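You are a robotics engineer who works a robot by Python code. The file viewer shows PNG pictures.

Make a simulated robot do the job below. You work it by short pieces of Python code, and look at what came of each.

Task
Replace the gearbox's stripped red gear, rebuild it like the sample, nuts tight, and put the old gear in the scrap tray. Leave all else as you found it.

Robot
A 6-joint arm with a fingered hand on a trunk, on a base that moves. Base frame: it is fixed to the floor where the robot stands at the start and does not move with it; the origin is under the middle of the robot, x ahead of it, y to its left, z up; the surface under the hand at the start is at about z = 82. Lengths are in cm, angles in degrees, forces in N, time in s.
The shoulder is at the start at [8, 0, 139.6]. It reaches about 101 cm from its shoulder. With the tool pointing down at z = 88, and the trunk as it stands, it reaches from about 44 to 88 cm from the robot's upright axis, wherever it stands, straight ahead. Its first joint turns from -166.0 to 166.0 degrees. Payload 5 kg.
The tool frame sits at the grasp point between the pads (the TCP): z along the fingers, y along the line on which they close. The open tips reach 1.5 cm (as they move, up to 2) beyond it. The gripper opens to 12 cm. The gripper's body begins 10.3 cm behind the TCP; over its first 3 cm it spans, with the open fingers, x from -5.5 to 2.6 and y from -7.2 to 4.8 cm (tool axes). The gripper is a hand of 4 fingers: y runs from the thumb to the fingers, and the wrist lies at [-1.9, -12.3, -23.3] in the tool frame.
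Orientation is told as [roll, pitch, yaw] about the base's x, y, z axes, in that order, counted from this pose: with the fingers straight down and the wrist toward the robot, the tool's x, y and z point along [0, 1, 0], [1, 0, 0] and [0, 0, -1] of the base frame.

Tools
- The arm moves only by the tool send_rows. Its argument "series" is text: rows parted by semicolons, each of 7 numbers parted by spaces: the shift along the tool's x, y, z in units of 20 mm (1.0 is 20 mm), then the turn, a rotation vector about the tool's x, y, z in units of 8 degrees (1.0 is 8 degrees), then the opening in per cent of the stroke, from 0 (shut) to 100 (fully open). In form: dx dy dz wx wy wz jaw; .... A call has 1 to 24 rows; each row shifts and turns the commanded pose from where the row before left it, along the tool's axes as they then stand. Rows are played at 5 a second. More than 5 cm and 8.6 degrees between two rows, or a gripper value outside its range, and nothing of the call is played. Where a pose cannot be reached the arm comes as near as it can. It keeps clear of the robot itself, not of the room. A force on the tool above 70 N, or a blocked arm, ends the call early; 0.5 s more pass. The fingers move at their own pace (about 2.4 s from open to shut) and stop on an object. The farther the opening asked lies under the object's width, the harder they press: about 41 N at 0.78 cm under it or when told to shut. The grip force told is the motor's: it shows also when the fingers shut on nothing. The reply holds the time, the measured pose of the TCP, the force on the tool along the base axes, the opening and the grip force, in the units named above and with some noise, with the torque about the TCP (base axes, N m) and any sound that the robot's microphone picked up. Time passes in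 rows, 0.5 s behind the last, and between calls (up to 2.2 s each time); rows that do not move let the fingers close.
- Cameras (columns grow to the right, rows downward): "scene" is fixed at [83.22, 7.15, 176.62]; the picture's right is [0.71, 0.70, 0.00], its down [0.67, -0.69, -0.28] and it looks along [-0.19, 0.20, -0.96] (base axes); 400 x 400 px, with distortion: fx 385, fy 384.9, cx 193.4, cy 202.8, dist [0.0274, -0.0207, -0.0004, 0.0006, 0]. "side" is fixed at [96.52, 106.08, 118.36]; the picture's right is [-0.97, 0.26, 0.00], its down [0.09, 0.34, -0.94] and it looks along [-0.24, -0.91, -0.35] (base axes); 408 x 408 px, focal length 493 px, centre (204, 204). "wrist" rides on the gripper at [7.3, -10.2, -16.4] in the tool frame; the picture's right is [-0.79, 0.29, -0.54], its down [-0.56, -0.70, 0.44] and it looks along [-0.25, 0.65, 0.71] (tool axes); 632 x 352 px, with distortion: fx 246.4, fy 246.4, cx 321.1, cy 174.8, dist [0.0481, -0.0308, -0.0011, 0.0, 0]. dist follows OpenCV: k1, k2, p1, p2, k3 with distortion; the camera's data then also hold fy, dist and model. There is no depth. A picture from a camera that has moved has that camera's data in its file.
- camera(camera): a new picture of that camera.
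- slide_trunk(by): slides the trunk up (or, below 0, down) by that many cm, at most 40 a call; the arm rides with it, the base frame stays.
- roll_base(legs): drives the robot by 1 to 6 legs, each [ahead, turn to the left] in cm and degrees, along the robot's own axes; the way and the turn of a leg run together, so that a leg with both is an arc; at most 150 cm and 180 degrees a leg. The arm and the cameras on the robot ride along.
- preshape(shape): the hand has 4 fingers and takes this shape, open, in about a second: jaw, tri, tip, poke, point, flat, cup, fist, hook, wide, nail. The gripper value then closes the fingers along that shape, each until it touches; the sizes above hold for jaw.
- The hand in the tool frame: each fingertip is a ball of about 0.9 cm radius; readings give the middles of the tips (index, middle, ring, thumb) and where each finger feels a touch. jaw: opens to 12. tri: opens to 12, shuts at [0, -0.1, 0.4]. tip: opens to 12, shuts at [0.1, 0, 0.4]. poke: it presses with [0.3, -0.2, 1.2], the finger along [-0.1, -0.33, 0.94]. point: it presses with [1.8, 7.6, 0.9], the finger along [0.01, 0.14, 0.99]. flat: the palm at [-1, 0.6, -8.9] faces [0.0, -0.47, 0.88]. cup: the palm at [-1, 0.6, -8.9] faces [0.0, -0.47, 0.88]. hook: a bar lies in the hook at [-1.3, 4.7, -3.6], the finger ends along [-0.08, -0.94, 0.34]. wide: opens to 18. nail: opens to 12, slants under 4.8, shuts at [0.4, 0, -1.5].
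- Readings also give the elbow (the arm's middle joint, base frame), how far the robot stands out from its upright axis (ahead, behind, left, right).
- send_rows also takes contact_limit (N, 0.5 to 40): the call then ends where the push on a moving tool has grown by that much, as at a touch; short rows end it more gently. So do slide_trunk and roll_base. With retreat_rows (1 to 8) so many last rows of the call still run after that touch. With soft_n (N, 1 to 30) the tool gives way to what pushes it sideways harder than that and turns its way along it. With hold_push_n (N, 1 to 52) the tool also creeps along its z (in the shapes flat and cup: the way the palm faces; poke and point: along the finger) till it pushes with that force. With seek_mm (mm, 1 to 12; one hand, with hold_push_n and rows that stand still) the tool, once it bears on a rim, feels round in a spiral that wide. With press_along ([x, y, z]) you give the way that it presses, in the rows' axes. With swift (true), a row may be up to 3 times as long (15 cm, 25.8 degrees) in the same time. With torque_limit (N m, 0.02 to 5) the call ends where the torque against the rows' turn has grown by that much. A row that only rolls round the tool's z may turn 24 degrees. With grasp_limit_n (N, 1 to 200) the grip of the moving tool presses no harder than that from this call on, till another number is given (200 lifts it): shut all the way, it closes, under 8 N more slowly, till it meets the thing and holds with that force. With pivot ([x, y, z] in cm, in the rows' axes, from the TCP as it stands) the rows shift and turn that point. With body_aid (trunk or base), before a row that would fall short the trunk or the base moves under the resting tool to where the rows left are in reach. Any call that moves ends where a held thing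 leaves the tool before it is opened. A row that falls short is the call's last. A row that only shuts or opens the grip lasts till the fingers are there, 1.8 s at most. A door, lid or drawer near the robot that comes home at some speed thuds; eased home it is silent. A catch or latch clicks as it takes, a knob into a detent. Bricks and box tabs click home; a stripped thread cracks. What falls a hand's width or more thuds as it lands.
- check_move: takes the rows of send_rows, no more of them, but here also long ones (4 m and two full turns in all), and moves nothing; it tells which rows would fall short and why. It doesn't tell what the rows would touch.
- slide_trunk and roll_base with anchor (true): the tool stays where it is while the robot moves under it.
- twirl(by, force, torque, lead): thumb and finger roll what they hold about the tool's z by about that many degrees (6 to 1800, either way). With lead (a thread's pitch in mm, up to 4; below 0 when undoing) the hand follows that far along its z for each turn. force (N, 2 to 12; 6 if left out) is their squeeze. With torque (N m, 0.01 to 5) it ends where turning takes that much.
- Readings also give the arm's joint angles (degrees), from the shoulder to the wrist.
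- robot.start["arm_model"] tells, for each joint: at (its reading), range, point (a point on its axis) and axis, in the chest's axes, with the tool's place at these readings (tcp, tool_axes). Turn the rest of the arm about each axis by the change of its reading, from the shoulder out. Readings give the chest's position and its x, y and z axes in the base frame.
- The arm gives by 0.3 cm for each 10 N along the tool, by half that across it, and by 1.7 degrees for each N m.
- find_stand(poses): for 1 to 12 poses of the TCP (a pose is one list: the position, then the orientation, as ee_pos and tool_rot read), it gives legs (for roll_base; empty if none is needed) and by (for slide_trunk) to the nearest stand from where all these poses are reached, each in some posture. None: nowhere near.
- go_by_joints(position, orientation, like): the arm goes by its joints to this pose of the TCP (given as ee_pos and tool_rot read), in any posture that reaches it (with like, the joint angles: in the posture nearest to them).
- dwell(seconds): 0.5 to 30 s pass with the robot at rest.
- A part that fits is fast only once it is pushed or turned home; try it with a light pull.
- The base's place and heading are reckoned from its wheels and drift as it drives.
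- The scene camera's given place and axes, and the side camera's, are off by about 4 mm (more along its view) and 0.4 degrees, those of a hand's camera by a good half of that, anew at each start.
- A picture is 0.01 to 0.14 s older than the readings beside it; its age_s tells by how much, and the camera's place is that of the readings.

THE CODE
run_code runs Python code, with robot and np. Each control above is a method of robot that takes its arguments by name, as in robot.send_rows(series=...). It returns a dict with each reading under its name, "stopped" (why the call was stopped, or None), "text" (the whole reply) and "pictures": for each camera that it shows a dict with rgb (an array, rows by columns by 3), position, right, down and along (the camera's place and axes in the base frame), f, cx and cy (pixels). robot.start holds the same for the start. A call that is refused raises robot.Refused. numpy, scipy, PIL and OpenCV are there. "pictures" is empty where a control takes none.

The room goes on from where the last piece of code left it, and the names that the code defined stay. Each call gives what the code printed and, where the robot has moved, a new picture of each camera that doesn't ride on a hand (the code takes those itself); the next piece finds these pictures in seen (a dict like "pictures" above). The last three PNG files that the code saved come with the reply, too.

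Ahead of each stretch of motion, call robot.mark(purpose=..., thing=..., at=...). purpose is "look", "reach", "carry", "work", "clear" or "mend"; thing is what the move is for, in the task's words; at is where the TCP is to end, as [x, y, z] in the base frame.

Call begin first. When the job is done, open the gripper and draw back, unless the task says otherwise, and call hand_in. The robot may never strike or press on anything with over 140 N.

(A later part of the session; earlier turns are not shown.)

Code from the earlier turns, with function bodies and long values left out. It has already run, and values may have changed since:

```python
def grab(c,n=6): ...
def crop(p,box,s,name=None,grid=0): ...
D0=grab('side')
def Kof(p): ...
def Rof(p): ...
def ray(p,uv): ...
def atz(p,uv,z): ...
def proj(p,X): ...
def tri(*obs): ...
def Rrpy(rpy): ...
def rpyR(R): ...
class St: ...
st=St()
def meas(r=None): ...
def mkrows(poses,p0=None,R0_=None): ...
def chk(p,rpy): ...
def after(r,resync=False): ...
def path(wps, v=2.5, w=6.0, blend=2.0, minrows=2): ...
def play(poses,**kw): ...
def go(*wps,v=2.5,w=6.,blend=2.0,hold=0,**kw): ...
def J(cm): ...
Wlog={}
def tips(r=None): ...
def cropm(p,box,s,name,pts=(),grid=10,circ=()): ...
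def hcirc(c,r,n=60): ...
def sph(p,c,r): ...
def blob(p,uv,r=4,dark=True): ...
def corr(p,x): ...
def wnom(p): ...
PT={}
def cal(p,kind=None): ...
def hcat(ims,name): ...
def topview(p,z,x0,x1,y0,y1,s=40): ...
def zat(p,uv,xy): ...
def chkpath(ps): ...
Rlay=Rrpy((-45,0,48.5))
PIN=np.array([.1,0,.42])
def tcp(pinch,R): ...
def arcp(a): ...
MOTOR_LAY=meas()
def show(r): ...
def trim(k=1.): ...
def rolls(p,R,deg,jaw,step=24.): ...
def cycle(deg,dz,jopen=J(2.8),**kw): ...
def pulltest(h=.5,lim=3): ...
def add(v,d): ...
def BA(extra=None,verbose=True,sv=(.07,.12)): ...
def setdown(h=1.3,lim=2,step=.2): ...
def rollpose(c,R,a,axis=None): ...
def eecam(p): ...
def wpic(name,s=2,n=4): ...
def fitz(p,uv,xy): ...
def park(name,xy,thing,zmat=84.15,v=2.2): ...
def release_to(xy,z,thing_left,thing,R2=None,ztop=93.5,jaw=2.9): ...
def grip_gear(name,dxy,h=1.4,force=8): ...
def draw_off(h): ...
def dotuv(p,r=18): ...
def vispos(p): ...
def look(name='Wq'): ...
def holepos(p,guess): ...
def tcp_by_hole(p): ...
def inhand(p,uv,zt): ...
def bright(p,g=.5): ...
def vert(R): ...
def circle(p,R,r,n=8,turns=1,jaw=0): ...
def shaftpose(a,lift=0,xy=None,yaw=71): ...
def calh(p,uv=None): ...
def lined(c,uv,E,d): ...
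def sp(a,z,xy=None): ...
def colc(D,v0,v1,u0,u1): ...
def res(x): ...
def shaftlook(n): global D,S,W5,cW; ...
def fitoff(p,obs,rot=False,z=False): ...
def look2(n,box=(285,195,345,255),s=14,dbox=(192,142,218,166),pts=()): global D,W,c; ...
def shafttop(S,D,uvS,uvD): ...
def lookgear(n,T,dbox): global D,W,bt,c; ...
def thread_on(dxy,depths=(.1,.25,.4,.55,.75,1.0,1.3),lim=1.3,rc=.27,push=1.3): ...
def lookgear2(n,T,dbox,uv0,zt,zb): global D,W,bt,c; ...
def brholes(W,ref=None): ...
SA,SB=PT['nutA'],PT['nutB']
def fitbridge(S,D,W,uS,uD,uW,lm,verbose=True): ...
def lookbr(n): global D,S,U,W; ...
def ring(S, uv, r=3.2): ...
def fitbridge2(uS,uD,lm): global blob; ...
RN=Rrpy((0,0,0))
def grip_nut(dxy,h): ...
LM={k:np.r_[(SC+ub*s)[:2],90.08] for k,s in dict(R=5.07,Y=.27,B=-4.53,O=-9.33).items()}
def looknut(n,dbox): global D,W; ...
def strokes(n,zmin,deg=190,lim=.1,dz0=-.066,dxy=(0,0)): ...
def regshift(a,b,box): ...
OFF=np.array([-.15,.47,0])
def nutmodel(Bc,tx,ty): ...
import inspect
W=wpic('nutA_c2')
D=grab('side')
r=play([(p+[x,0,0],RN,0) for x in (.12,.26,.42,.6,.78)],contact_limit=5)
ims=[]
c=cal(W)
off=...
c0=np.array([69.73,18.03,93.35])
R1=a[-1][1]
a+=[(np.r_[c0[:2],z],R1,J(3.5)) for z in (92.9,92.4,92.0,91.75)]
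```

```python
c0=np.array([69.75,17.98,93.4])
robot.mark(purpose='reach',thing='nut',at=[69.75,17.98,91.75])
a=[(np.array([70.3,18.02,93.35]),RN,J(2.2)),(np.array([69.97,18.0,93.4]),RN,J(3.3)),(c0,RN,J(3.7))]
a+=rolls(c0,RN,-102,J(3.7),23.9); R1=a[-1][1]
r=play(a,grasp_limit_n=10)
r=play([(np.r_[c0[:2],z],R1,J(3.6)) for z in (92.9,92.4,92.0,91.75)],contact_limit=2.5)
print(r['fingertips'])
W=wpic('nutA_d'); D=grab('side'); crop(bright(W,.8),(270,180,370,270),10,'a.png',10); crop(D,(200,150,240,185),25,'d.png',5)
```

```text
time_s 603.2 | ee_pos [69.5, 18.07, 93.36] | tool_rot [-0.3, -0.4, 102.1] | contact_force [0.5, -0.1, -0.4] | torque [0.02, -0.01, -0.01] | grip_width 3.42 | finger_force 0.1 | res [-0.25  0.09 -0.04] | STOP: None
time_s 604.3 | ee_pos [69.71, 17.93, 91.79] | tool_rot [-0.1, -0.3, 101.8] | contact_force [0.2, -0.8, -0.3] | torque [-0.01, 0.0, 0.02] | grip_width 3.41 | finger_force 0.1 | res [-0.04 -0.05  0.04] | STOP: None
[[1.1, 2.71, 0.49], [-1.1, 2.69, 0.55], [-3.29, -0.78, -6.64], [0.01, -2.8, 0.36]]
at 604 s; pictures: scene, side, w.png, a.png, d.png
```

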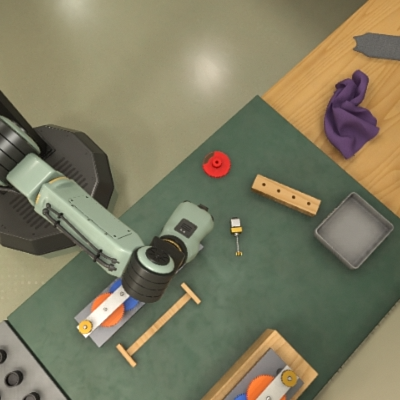

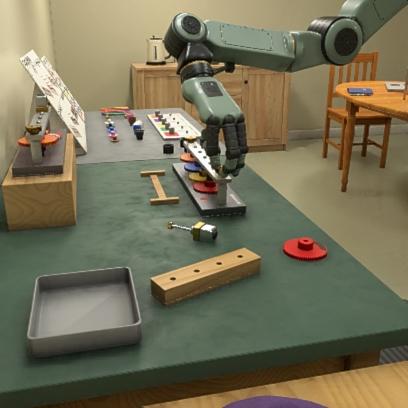

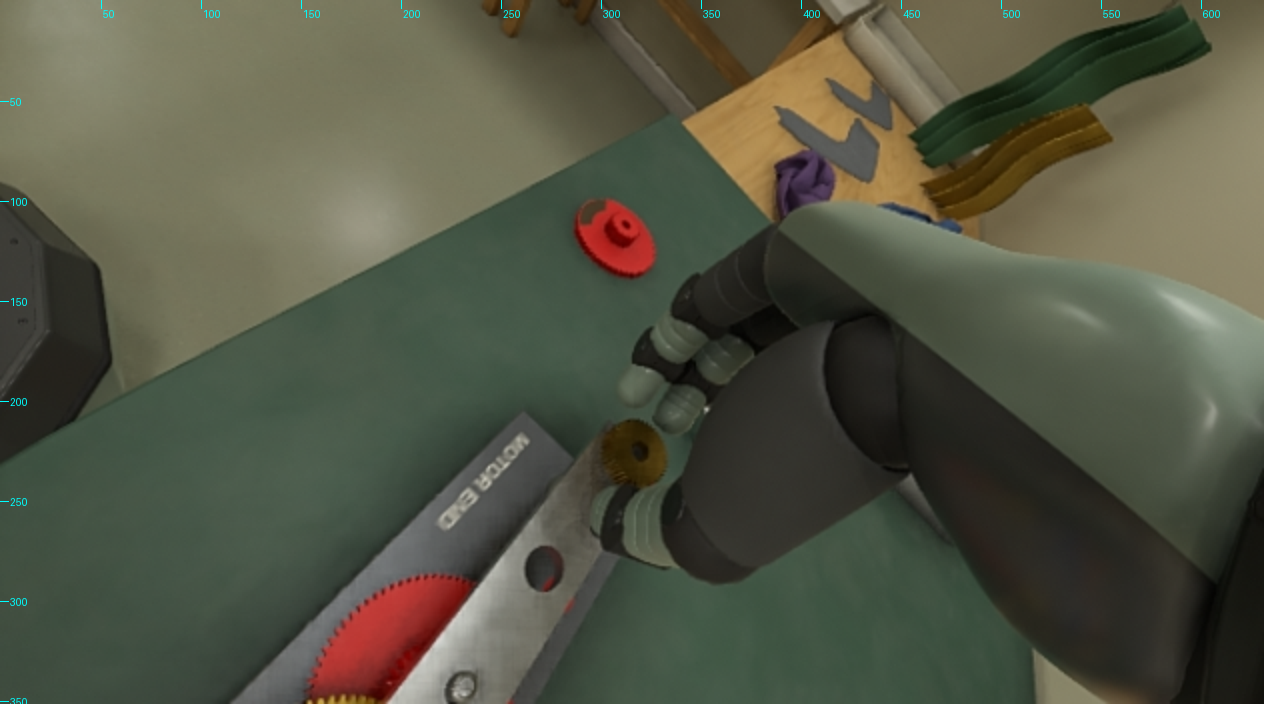

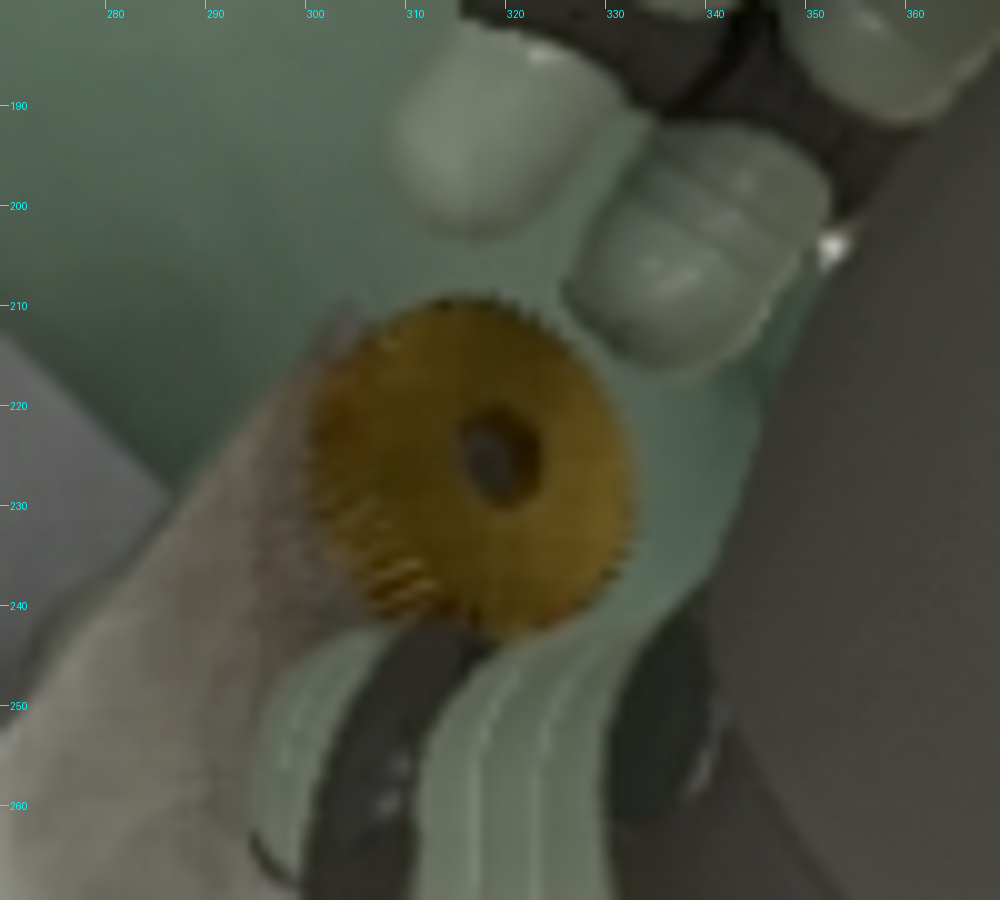

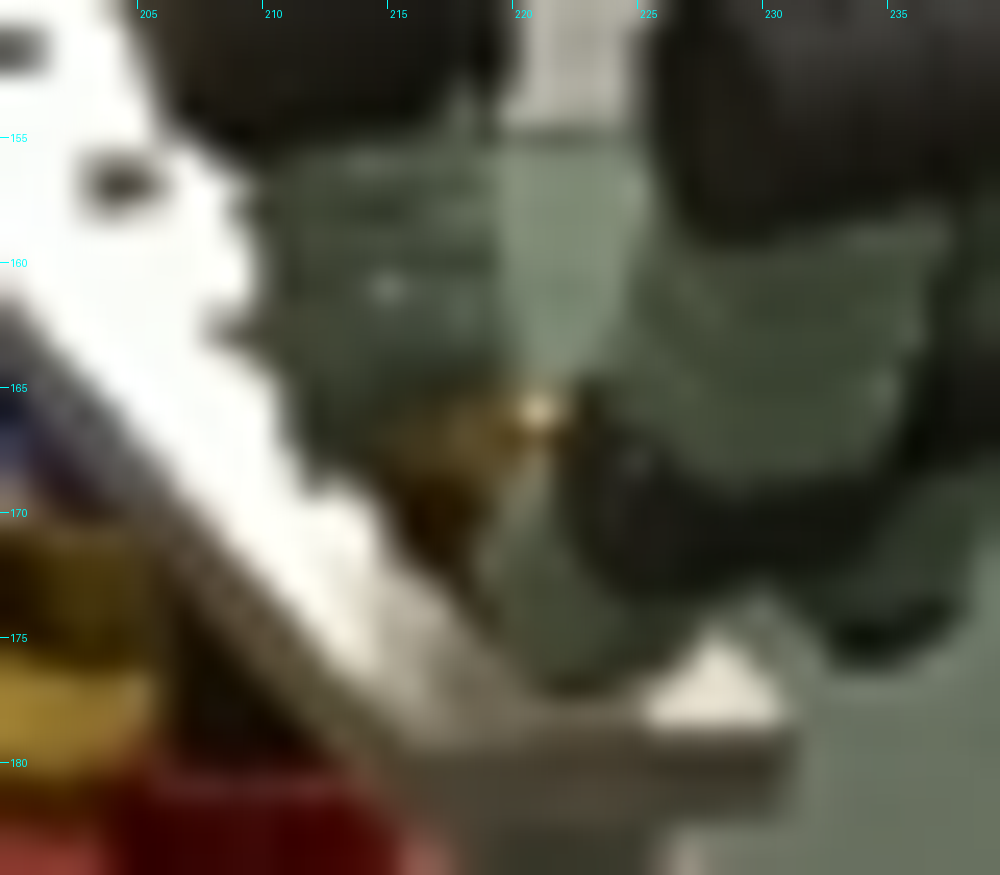

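```python
for zt in (0.05,0.15,0.25): print(inhand(W,(319.6,225.0),zt))
c=cal(W); print(proj(c,np.array(LM['R'])-off[:3]),proj(c,PT['c2']-off[:3]))
off2,c2=fitoff(W,[(LM['R'],(231.0,343.0)),(PT['c2'],(261.5,206.3)),(np.array([69.6,18.5,91.57]),(319.6,225.0))],z=True)
print([k for k in Wlog if 'nut' in k.lower()])
```

```text
[ 0.09142512 -0.14693208  0.05      ]
[ 0.04622071 -0.08392007  0.15      ]
[ 0.00101631 -0.02090806  0.25      ]
[[233.44153138 344.99156598]] [[261.71142935 205.02955335]]
off [-0.1   0.5   0.29  0.  ] res [ 0.9  0.5 -0.8 -1.1 -0.6  0.2  0.6  0.1]
['nutA_c0', 'nutA_c1', 'nutA_c2', 'nutA_c3', 'nutA_d']
at 604 s; pictures: none, as the robot has not moved
```

```python
robot.mark(purpose='work',thing='nut',at=[69.75,17.98,91.25])
p=st.p+[0,0,-.07]; R=st.R.copy()
r=play([(p,R,0)]+rolls(p,R,192,0,23.9),torque_limit=.1,grasp_limit_n=10)
print(r['text'])
W=wpic('nutA_e'); D=grab('side'); crop(bright(W,.8),(270,180,370,270),10,'a.png',10); crop(D,(200,150,240,185),25,'d.png',5)
```

```text
time_s 608.2 | ee_pos [69.61, 18.11, 91.71] | tool_rot [0.3, 0.1, -90.3] | contact_force [5.2, 1.0, 2.1] | torque [-0.03, 0.02, 0.0] | grip_width 1.75 | finger_force 10.3 | touch [[0.71, 1.24, 0.53], [-0.84, 1.07, 0.56], None, [0.24, -1.33, 0.29]] | res [-0.14  0.13  0.03] | STOP: None
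time_s: 608.2
ee_pos: [69.61, 18.11, 91.71]
tool_rot: [0.3, 0.1, -90.3]
contact_force: [5.2, 1.0, 2.1]
torque: [-0.03, 0.02, 0.0]
grip_width: 1.75
finger_force: 10.3
shape: tri
fingertips: [[1.16, 1.64, 0.46], [-1.06, 1.7, 0.47], [-3.31, -0.6, -7.68], [0.14, -2.09, 0.28]]
touch: [[0.71, 1.24, 0.53], [-0.84, 1.07, 0.56], -, [0.24, -1.33, 0.29]]
joint angles: [-27.3, 46.8, 0.0, 50.7, -35.2, -112.0, 108.2]
elbow: [37.29, 14.67, 114.65]
joints allow a turn about the tool's z of: [20.0, -210.0]
trunk travel left (down, up): [-67.3, 16.7]
robot x, y, heading: [0.06, 0.03, -0.3]
stands out: [78.3, 29.6, 36.8, 33.8]
chest position: [0.48, -0.03, 139.41]
chest axes: [[1.0, -0.0044, -0.0011], [0.0044, 1.0, -0.0004], [0.0011, 0.0004, 1.0]]
at 608 s; pictures: scene, side, w.png, a.png, d.png
```

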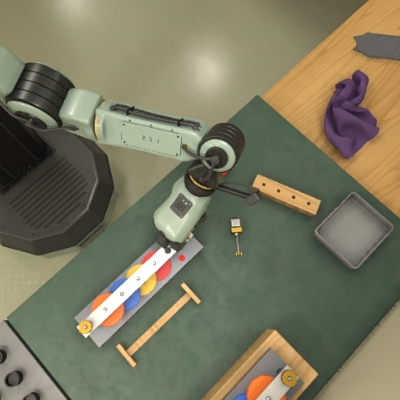

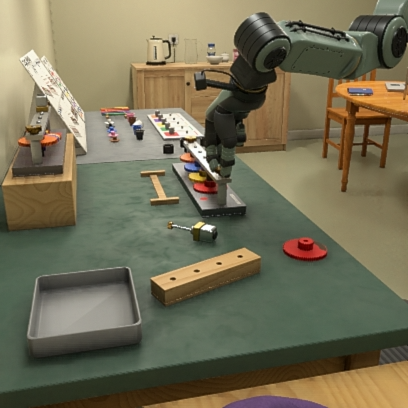

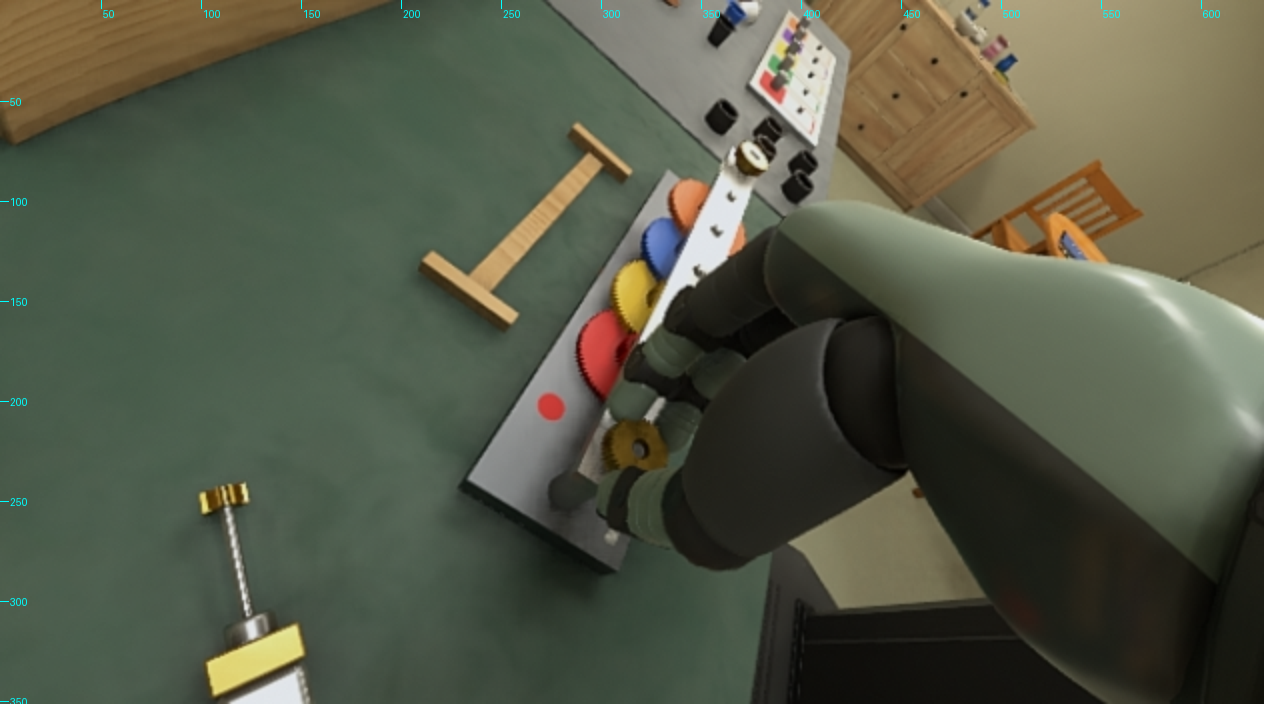

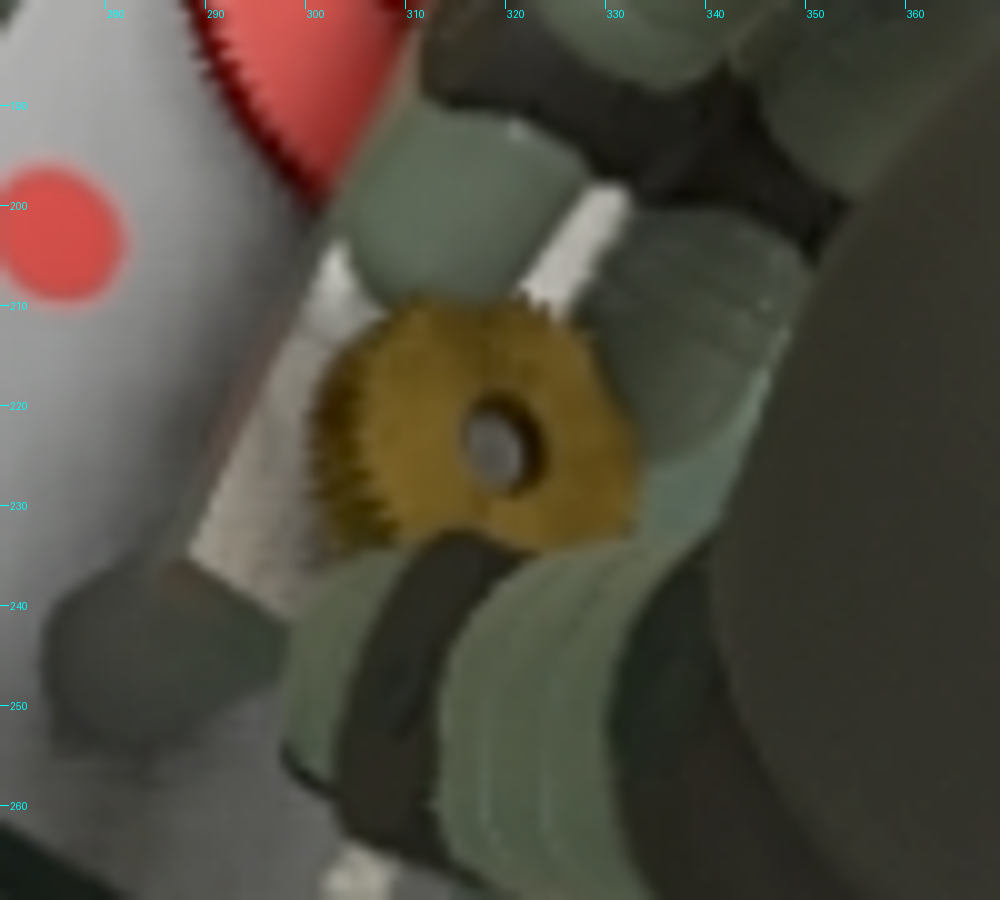

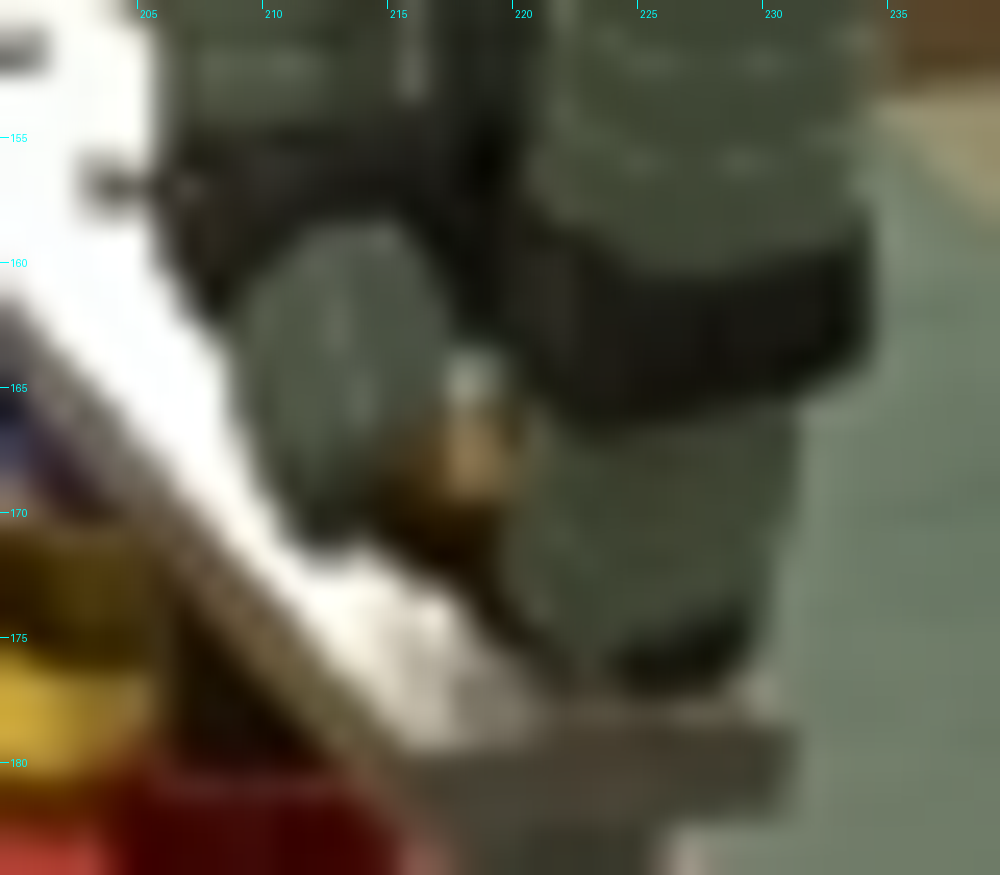

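```python
r=strokes(4,zmin=91.25,deg=192,lim=.1,dxy=(.06,.02))
print(st.p)
W=wpic('nutA_f'); D=grab('side'); crop(bright(W,.8),(270,180,370,270),10,'a.png',10); crop(D,(200,150,240,185),25,'d.png',5)
```

```text
time_s 617.5 | ee_pos [69.64, 17.94, 91.5] | tool_rot [0.5, 0.1, -90.1] | contact_force [-3.0, -3.1, 0.7] | torque [-0.04, 0.03, -0.01] | grip_width 1.52 | finger_force 10.1 | touch [[0.79, 0.93, 0.51], [-0.7, 1.15, 0.44], None, [0.02, -1.37, 0.39]] | res [-0.17 -0.06 -0.11] | STOP: None
time_s 626.0 | ee_pos [69.81, 18.1, 91.53] | tool_rot [0.1, 0.2, -89.9] | contact_force [-1.0, -3.0, 0.3] | torque [-0.04, -0.01, 0.04] | grip_width 2.06 | finger_force 9.3 | touch [[0.8, 1.21, 0.37], [-0.82, 1.11, 0.52], None, [-0.02, -1.36, 0.27]] | res [ 0.    0.1  -0.02] | STOP: None
time_s 633.9 | ee_pos [69.76, 17.85, 91.42] | tool_rot [0.5, 0.0, -90.4] | contact_force [1.6, -4.2, 0.1] | torque [-0.09, 0.02, 0.02] | grip_width 1.87 | finger_force 9.8 | touch [[0.85, 0.96, 0.44], [-0.79, 0.97, 0.49], None, [-0.01, -1.46, 0.32]] | res [-0.05 -0.15 -0.06] | STOP: None
time_s 642.8 | ee_pos [69.59, 17.85, 91.4] | tool_rot [0.5, 0.2, -90.1] | contact_force [-1.1, -2.6, 0.2] | torque [-0.01, 0.0, 0.03] | grip_width 1.92 | finger_force 9.7 | touch [[0.63, 1.1, 0.52], [-0.67, 0.98, 0.44], None, [0.02, -1.35, 0.33]] | res [-0.22 -0.15 -0.02] | STOP: None
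[69.81  18.    91.416]
at 643 s; pictures: scene, side, w.png, a.png, d.png
```

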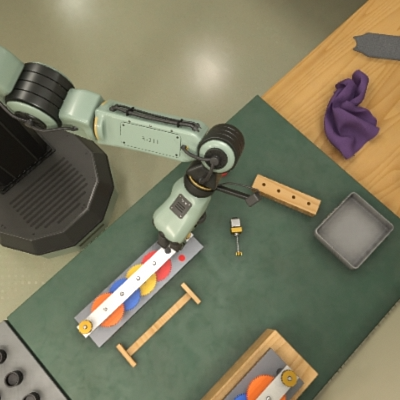

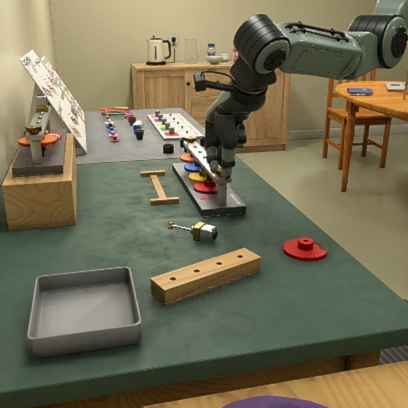

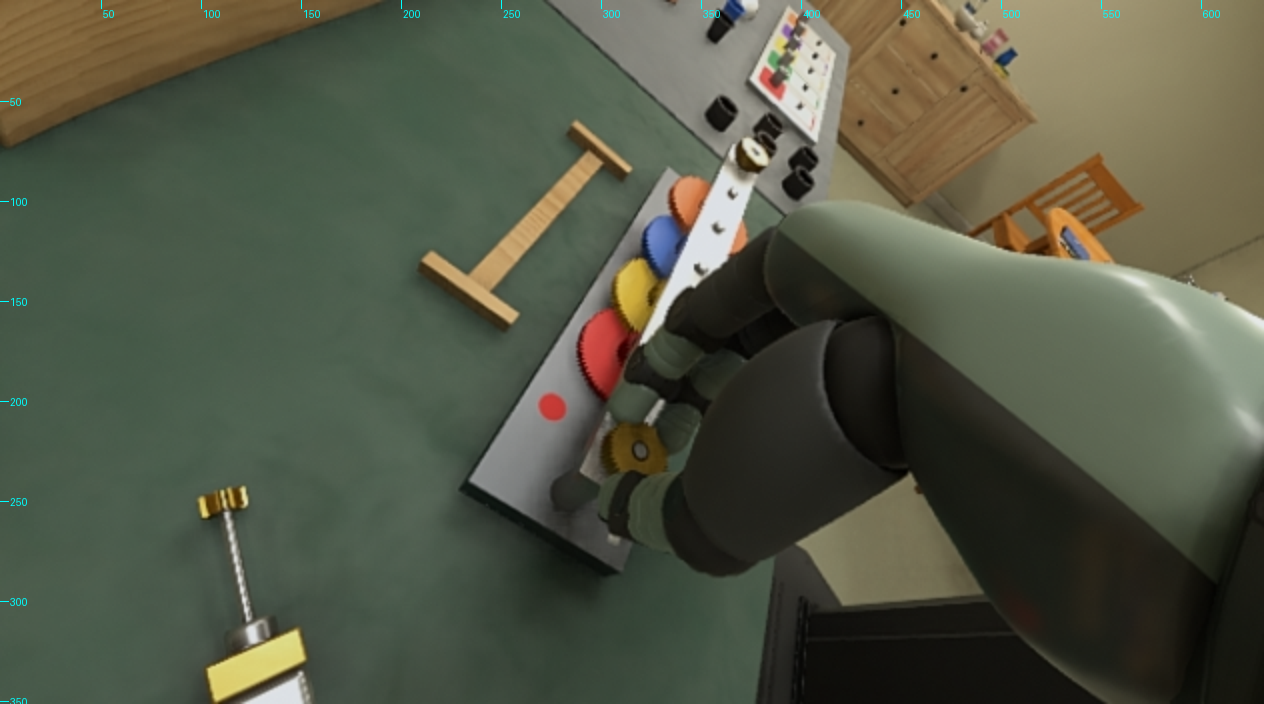

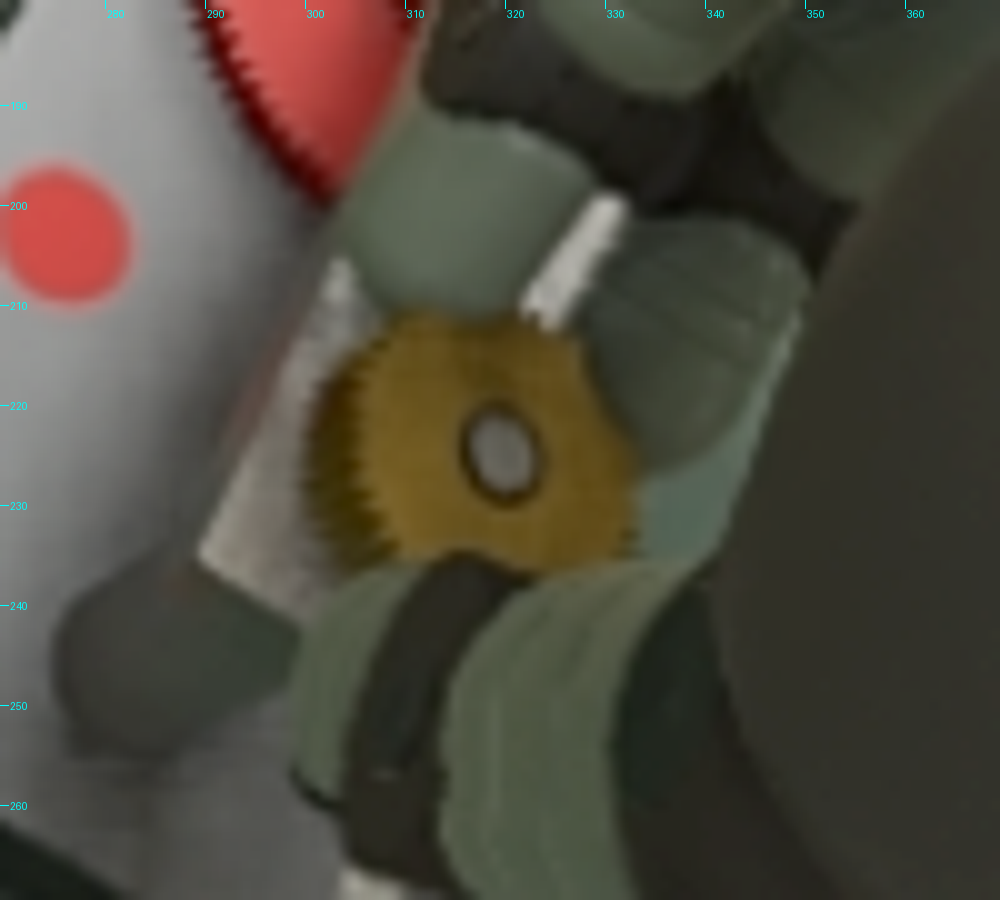

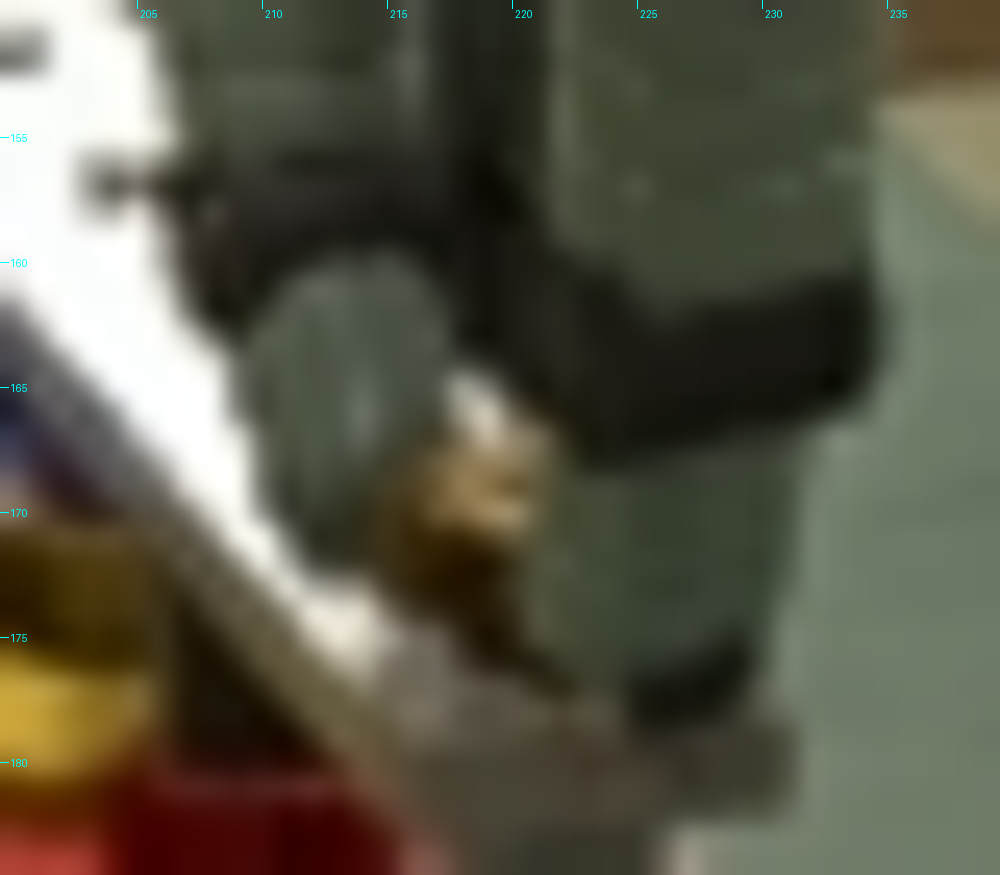

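```python
r=strokes(5,zmin=91.27,deg=192,lim=.1,dxy=(-.02,-.05))
print(st.p,r['text'])
W=wpic('nutA_g'); D=grab('side'); crop(bright(W,.8),(270,180,370,270),10,'a.png',10); crop(D,(200,150,240,185),25,'d.png',5)
```

```text
time_s 651.2 | ee_pos [69.73, 17.96, 91.27] | tool_rot [0.6, 0.2, -90.1] | contact_force [-1.6, 0.0, 0.6] | torque [-0.03, 0.04, 0.01] | grip_width 1.87 | finger_force 8.3 | touch [[0.79, 1.0, 0.42], [-0.74, 1.06, 0.54], None, [-0.2, -1.38, 0.31]] | res [-0.06  0.01 -0.08] | STOP: None
time_s 659.0 | ee_pos [69.76, 17.99, 91.24] | tool_rot [0.4, -0.4, -90.3] | contact_force [2.9, -1.9, 1.0] | torque [-0.04, 0.02, 0.03] | grip_width 1.92 | finger_force 10.1 | touch [[0.68, 1.2, 0.45], [-0.91, 0.95, 0.43], None, [0.03, -1.42, 0.26]] | res [-0.03  0.04 -0.04] | STOP: None
time_s 667.1 | ee_pos [69.69, 17.99, 91.22] | tool_rot [0.2, -0.1, -89.8] | contact_force [0.2, 1.8, 0.1] | torque [0.02, -0.01, 0.07] | grip_width 2.0 | finger_force 9.5 | touch [[0.66, 1.21, 0.3], [-0.85, 1.12, 0.44], None, [-0.06, -1.33, 0.34]] | res [-0.1   0.04 -0.05] | STOP: None
time_s 674.9 | ee_pos [69.82, 17.99, 91.23] | tool_rot [0.6, -0.3, -38.7] | contact_force [0.7, -0.3, 0.2] | torque [-0.01, -0.03, 0.19] | grip_width 1.88 | finger_force 10.0 | touch [[0.7, 1.04, 0.39], [-0.89, 0.98, 0.53], None, [0.11, -1.32, 0.33]] | res [0. 0. 0.] | STOP: stopped in row 19: the torque grew by the amount asked; the commanded pose is now the measured one
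[69.82 17.99 91.23] time_s: 674.9
ee_pos: [69.82, 17.99, 91.23]
tool_rot: [0.6, -0.3, -38.7]
contact_force: [0.7, -0.3, 0.2]
torque: [-0.01, -0.03, 0.19]
grip_width: 1.88
finger_force: 10.0
shape: tri
fingertips: [[1.11, 1.5, 0.32], [-1.19, 1.62, 0.48], [-3.31, -0.52, -7.83], [-0.08, -2.17, 0.29]]
touch: [[0.7, 1.04, 0.39], [-0.89, 0.98, 0.53], -, [0.11, -1.32, 0.33]]
joint angles: [-25.9, 28.6, 0.0, 83.0, -33.0, -92.3, 57.5]
elbow: [29.12, 9.69, 105.46]
joints allow a turn about the tool's z of: [70.0, -160.0]
trunk travel left (down, up): [-67.3, 16.7]
robot x, y, heading: [0.05, 0.03, -0.4]
stands out: [74.8, 29.6, 33.8, 33.8]
chest position: [0.31, -0.1, 139.45]
chest axes: [[1.0, -0.0044, 0.0], [0.0044, 1.0, 0.0006], [0.0, -0.0006, 1.0]]
stopped in row 19: the torque grew by the amount asked; the commanded pose is now the measured one
at 675 s; pictures: scene, side, w.png, a.png, d.png
```

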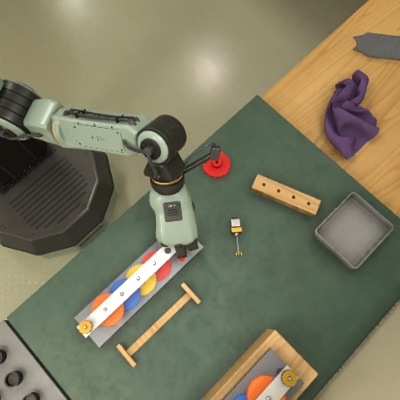

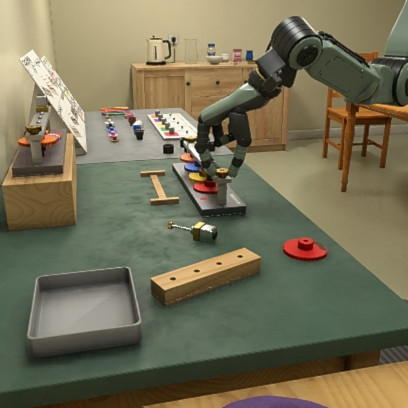

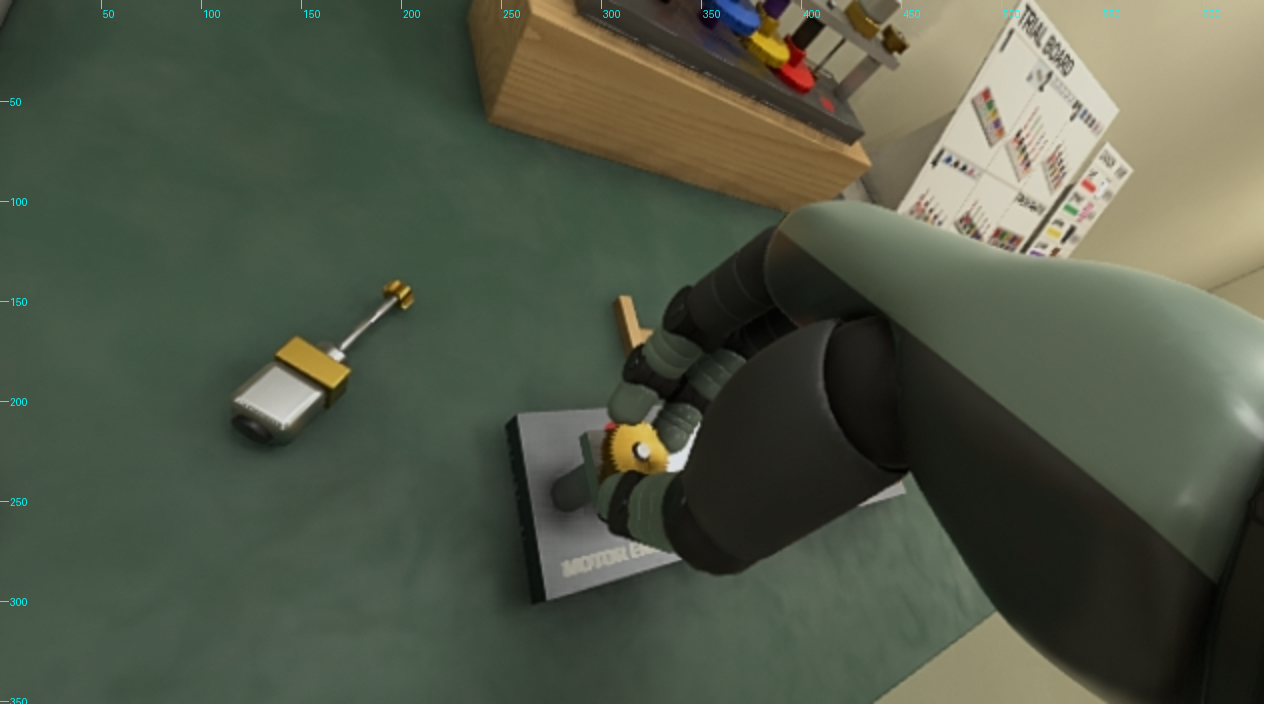

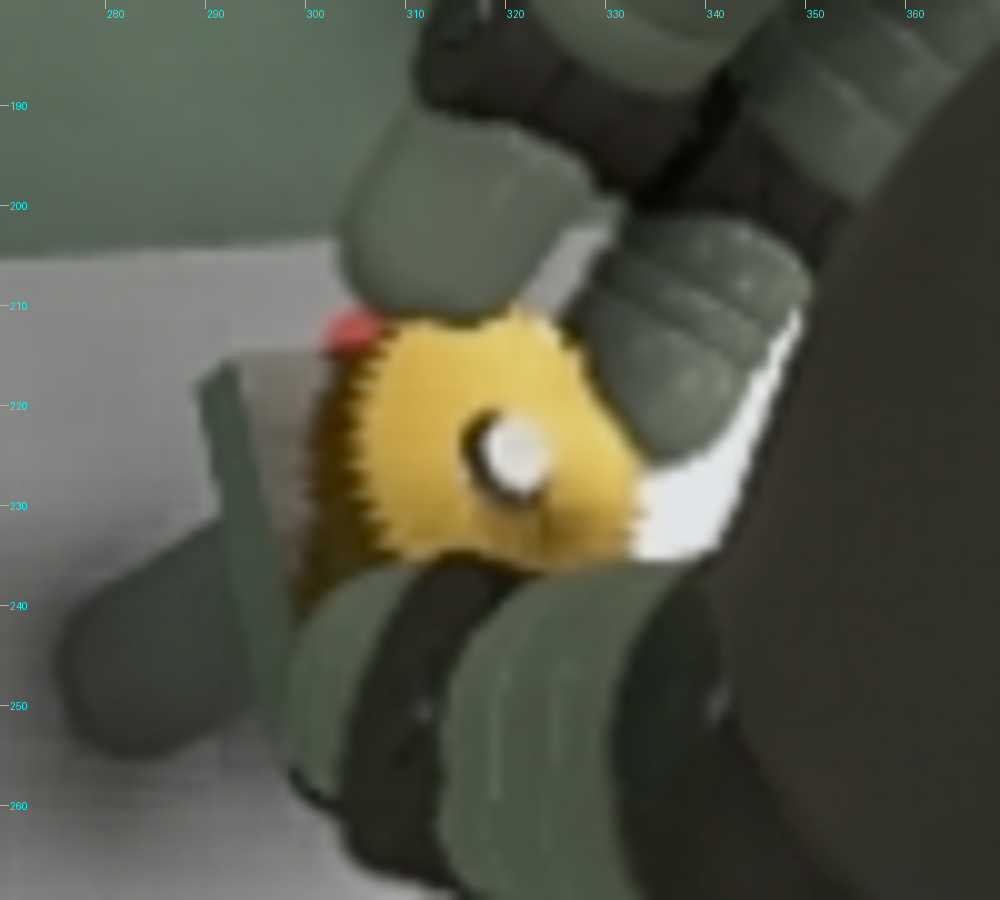

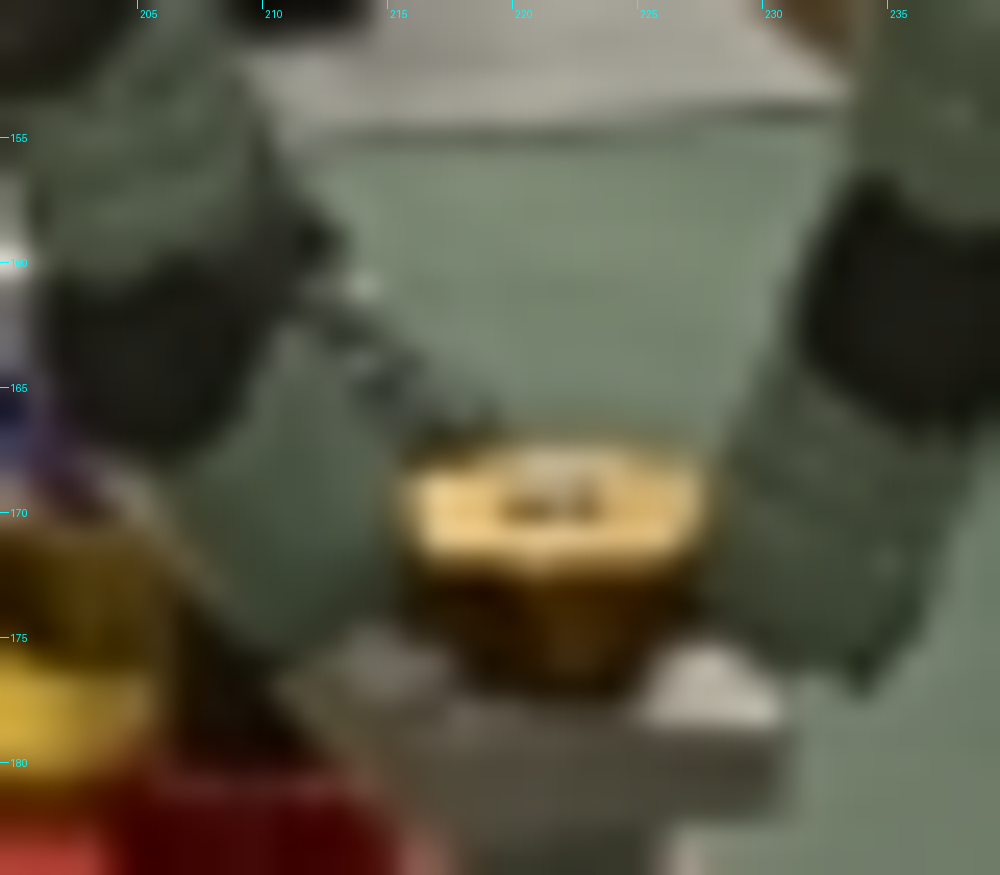

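```python
p=st.p.copy(); R=st.R.copy()
r=play([(p,R,0)]+rolls(p,R,10,0,2.0),torque_limit=.05,grasp_limit_n=20)
print(r['text'])
D=grab('side')
hcat([crop(D0,(205,155,240,185),20,None,5),crop(D,(205,155,240,185),20,None,5)],'d.png')
```

```text
time_s 676.1 | ee_pos [69.85, 18.01, 91.2] | tool_rot [0.7, -0.4, -40.3] | contact_force [-0.2, -1.1, 0.4] | torque [-0.02, 0.0, 0.18] | grip_width 1.8 | finger_force 20.2 | touch [[0.6, 1.04, 0.4], [-1.02, 1.02, 0.46], None, [0.0, -1.36, 0.32]] | res [0. 0. 0.] | STOP: stopped in row 3: the torque grew by the amount asked; the commanded pose is now the measured one
time_s: 676.1
ee_pos: [69.85, 18.01, 91.2]
tool_rot: [0.7, -0.4, -40.3]
contact_force: [-0.2, -1.1, 0.4]
torque: [-0.02, 0.0, 0.18]
grip_width: 1.8
finger_force: 20.2
shape: tri
fingertips: [[1.21, 1.34, 0.41], [-1.19, 1.62, 0.48], [-3.31, -0.52, -7.83], [-0.14, -2.12, 0.33]]
touch: [[0.6, 1.04, 0.4], [-1.02, 1.02, 0.46], -, [0.0, -1.36, 0.32]]
joint angles: [-26.0, 28.9, 0.0, 82.4, -33.5, -92.9, 59.1]
elbow: [29.14, 9.84, 105.58]
joints allow a turn about the tool's z of: [70.0, -160.0]
trunk travel left (down, up): [-67.3, 16.7]
robot x, y, heading: [0.05, 0.03, -0.3]
stands out: [74.7, 29.6, 33.8, 33.8]
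chest position: [0.31, -0.05, 139.45]
chest axes: [[1.0, -0.0043, 0.0001], [0.0043, 1.0, 0.0002], [-0.0001, -0.0002, 1.0]]
stopped in row 3: the torque grew by the amount asked; the commanded pose is now the measured one
at 676 s; pictures: scene, side, d.png
```

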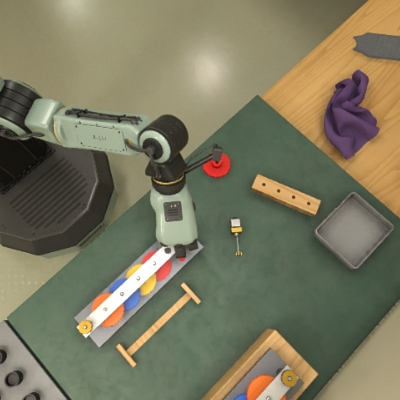

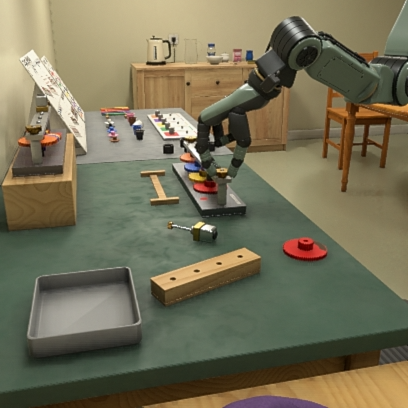

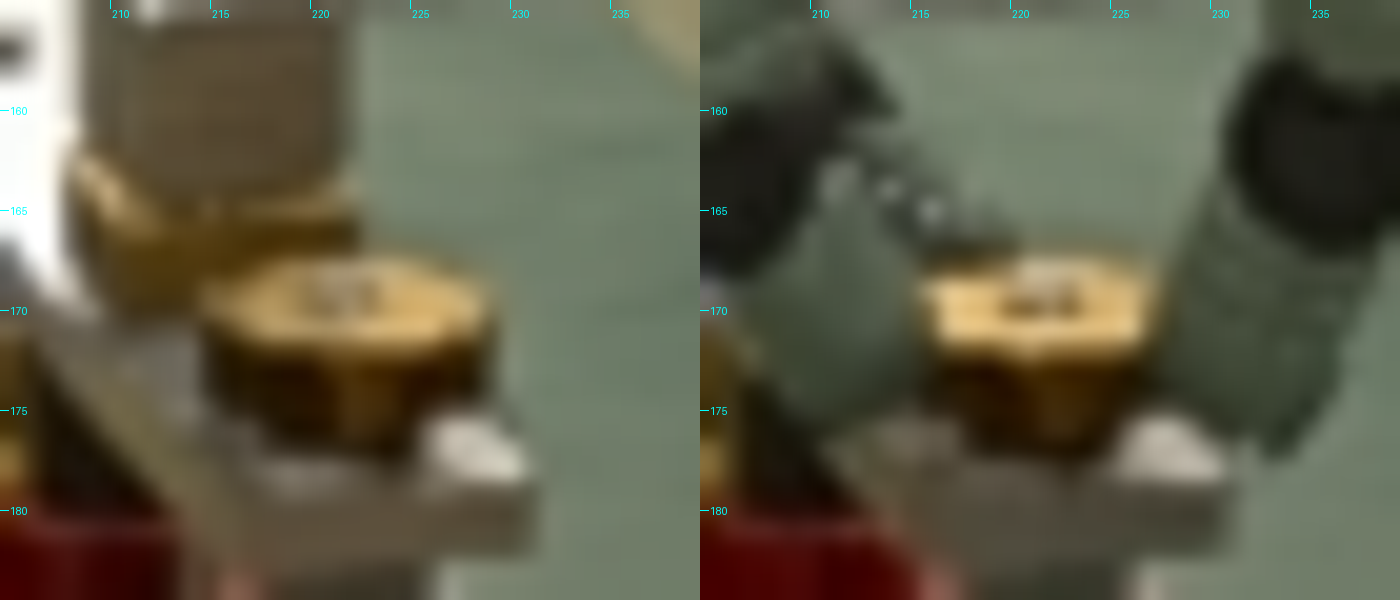

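```python
print(MOTOR_LAY, rpyR(Rlay), PIN)
Wg=wpic('nutA_h',n=8)
crop(bright(Wg,.85),(105,130,215,230),11,'a.png',10)
crop(bright(Wlog['nutA_c3'],.85),(180,125,280,185),12,'b.png',10)
crop(bright(Wlog['nutA_f'],.85),(85,235,170,352),9,'c.png',10)
print(Wlog.keys())
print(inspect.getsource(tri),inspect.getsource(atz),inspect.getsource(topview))
```

```text
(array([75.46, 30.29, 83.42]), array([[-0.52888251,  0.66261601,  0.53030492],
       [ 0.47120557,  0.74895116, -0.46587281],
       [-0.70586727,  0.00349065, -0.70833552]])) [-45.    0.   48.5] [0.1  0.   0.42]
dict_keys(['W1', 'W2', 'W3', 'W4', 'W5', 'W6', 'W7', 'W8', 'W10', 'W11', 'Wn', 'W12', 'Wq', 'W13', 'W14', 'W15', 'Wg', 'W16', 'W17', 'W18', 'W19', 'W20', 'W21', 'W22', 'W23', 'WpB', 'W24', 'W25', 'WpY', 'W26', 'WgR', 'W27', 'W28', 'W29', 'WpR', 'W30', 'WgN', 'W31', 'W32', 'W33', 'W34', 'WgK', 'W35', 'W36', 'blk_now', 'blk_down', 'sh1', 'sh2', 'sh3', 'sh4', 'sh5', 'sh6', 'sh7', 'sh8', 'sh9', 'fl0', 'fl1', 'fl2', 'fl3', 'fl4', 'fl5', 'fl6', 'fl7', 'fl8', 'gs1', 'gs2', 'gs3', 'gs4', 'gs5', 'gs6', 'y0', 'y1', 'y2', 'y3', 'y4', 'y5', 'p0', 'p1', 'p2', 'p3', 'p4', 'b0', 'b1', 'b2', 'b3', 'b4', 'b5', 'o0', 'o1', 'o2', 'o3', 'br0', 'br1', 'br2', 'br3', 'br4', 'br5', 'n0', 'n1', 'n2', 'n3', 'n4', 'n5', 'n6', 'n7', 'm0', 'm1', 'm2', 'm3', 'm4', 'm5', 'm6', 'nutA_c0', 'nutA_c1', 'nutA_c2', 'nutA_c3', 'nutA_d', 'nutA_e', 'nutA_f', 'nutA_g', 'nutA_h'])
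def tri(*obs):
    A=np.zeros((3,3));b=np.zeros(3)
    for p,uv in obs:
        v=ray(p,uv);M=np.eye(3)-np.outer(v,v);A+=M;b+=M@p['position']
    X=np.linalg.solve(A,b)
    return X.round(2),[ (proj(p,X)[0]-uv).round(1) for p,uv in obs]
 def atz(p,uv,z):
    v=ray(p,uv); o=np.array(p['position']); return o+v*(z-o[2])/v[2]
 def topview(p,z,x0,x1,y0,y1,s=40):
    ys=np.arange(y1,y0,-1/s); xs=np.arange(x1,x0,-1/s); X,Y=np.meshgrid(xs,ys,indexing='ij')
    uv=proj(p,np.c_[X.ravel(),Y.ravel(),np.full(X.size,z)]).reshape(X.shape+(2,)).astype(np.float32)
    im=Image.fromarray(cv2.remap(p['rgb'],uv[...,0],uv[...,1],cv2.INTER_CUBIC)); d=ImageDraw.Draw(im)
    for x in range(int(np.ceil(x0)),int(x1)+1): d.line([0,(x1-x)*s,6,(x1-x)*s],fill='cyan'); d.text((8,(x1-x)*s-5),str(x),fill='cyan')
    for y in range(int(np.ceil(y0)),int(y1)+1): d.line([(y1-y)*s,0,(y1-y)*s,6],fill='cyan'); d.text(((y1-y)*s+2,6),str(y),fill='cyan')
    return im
at 676 s; pictures: a.png, b.png, c.png
```

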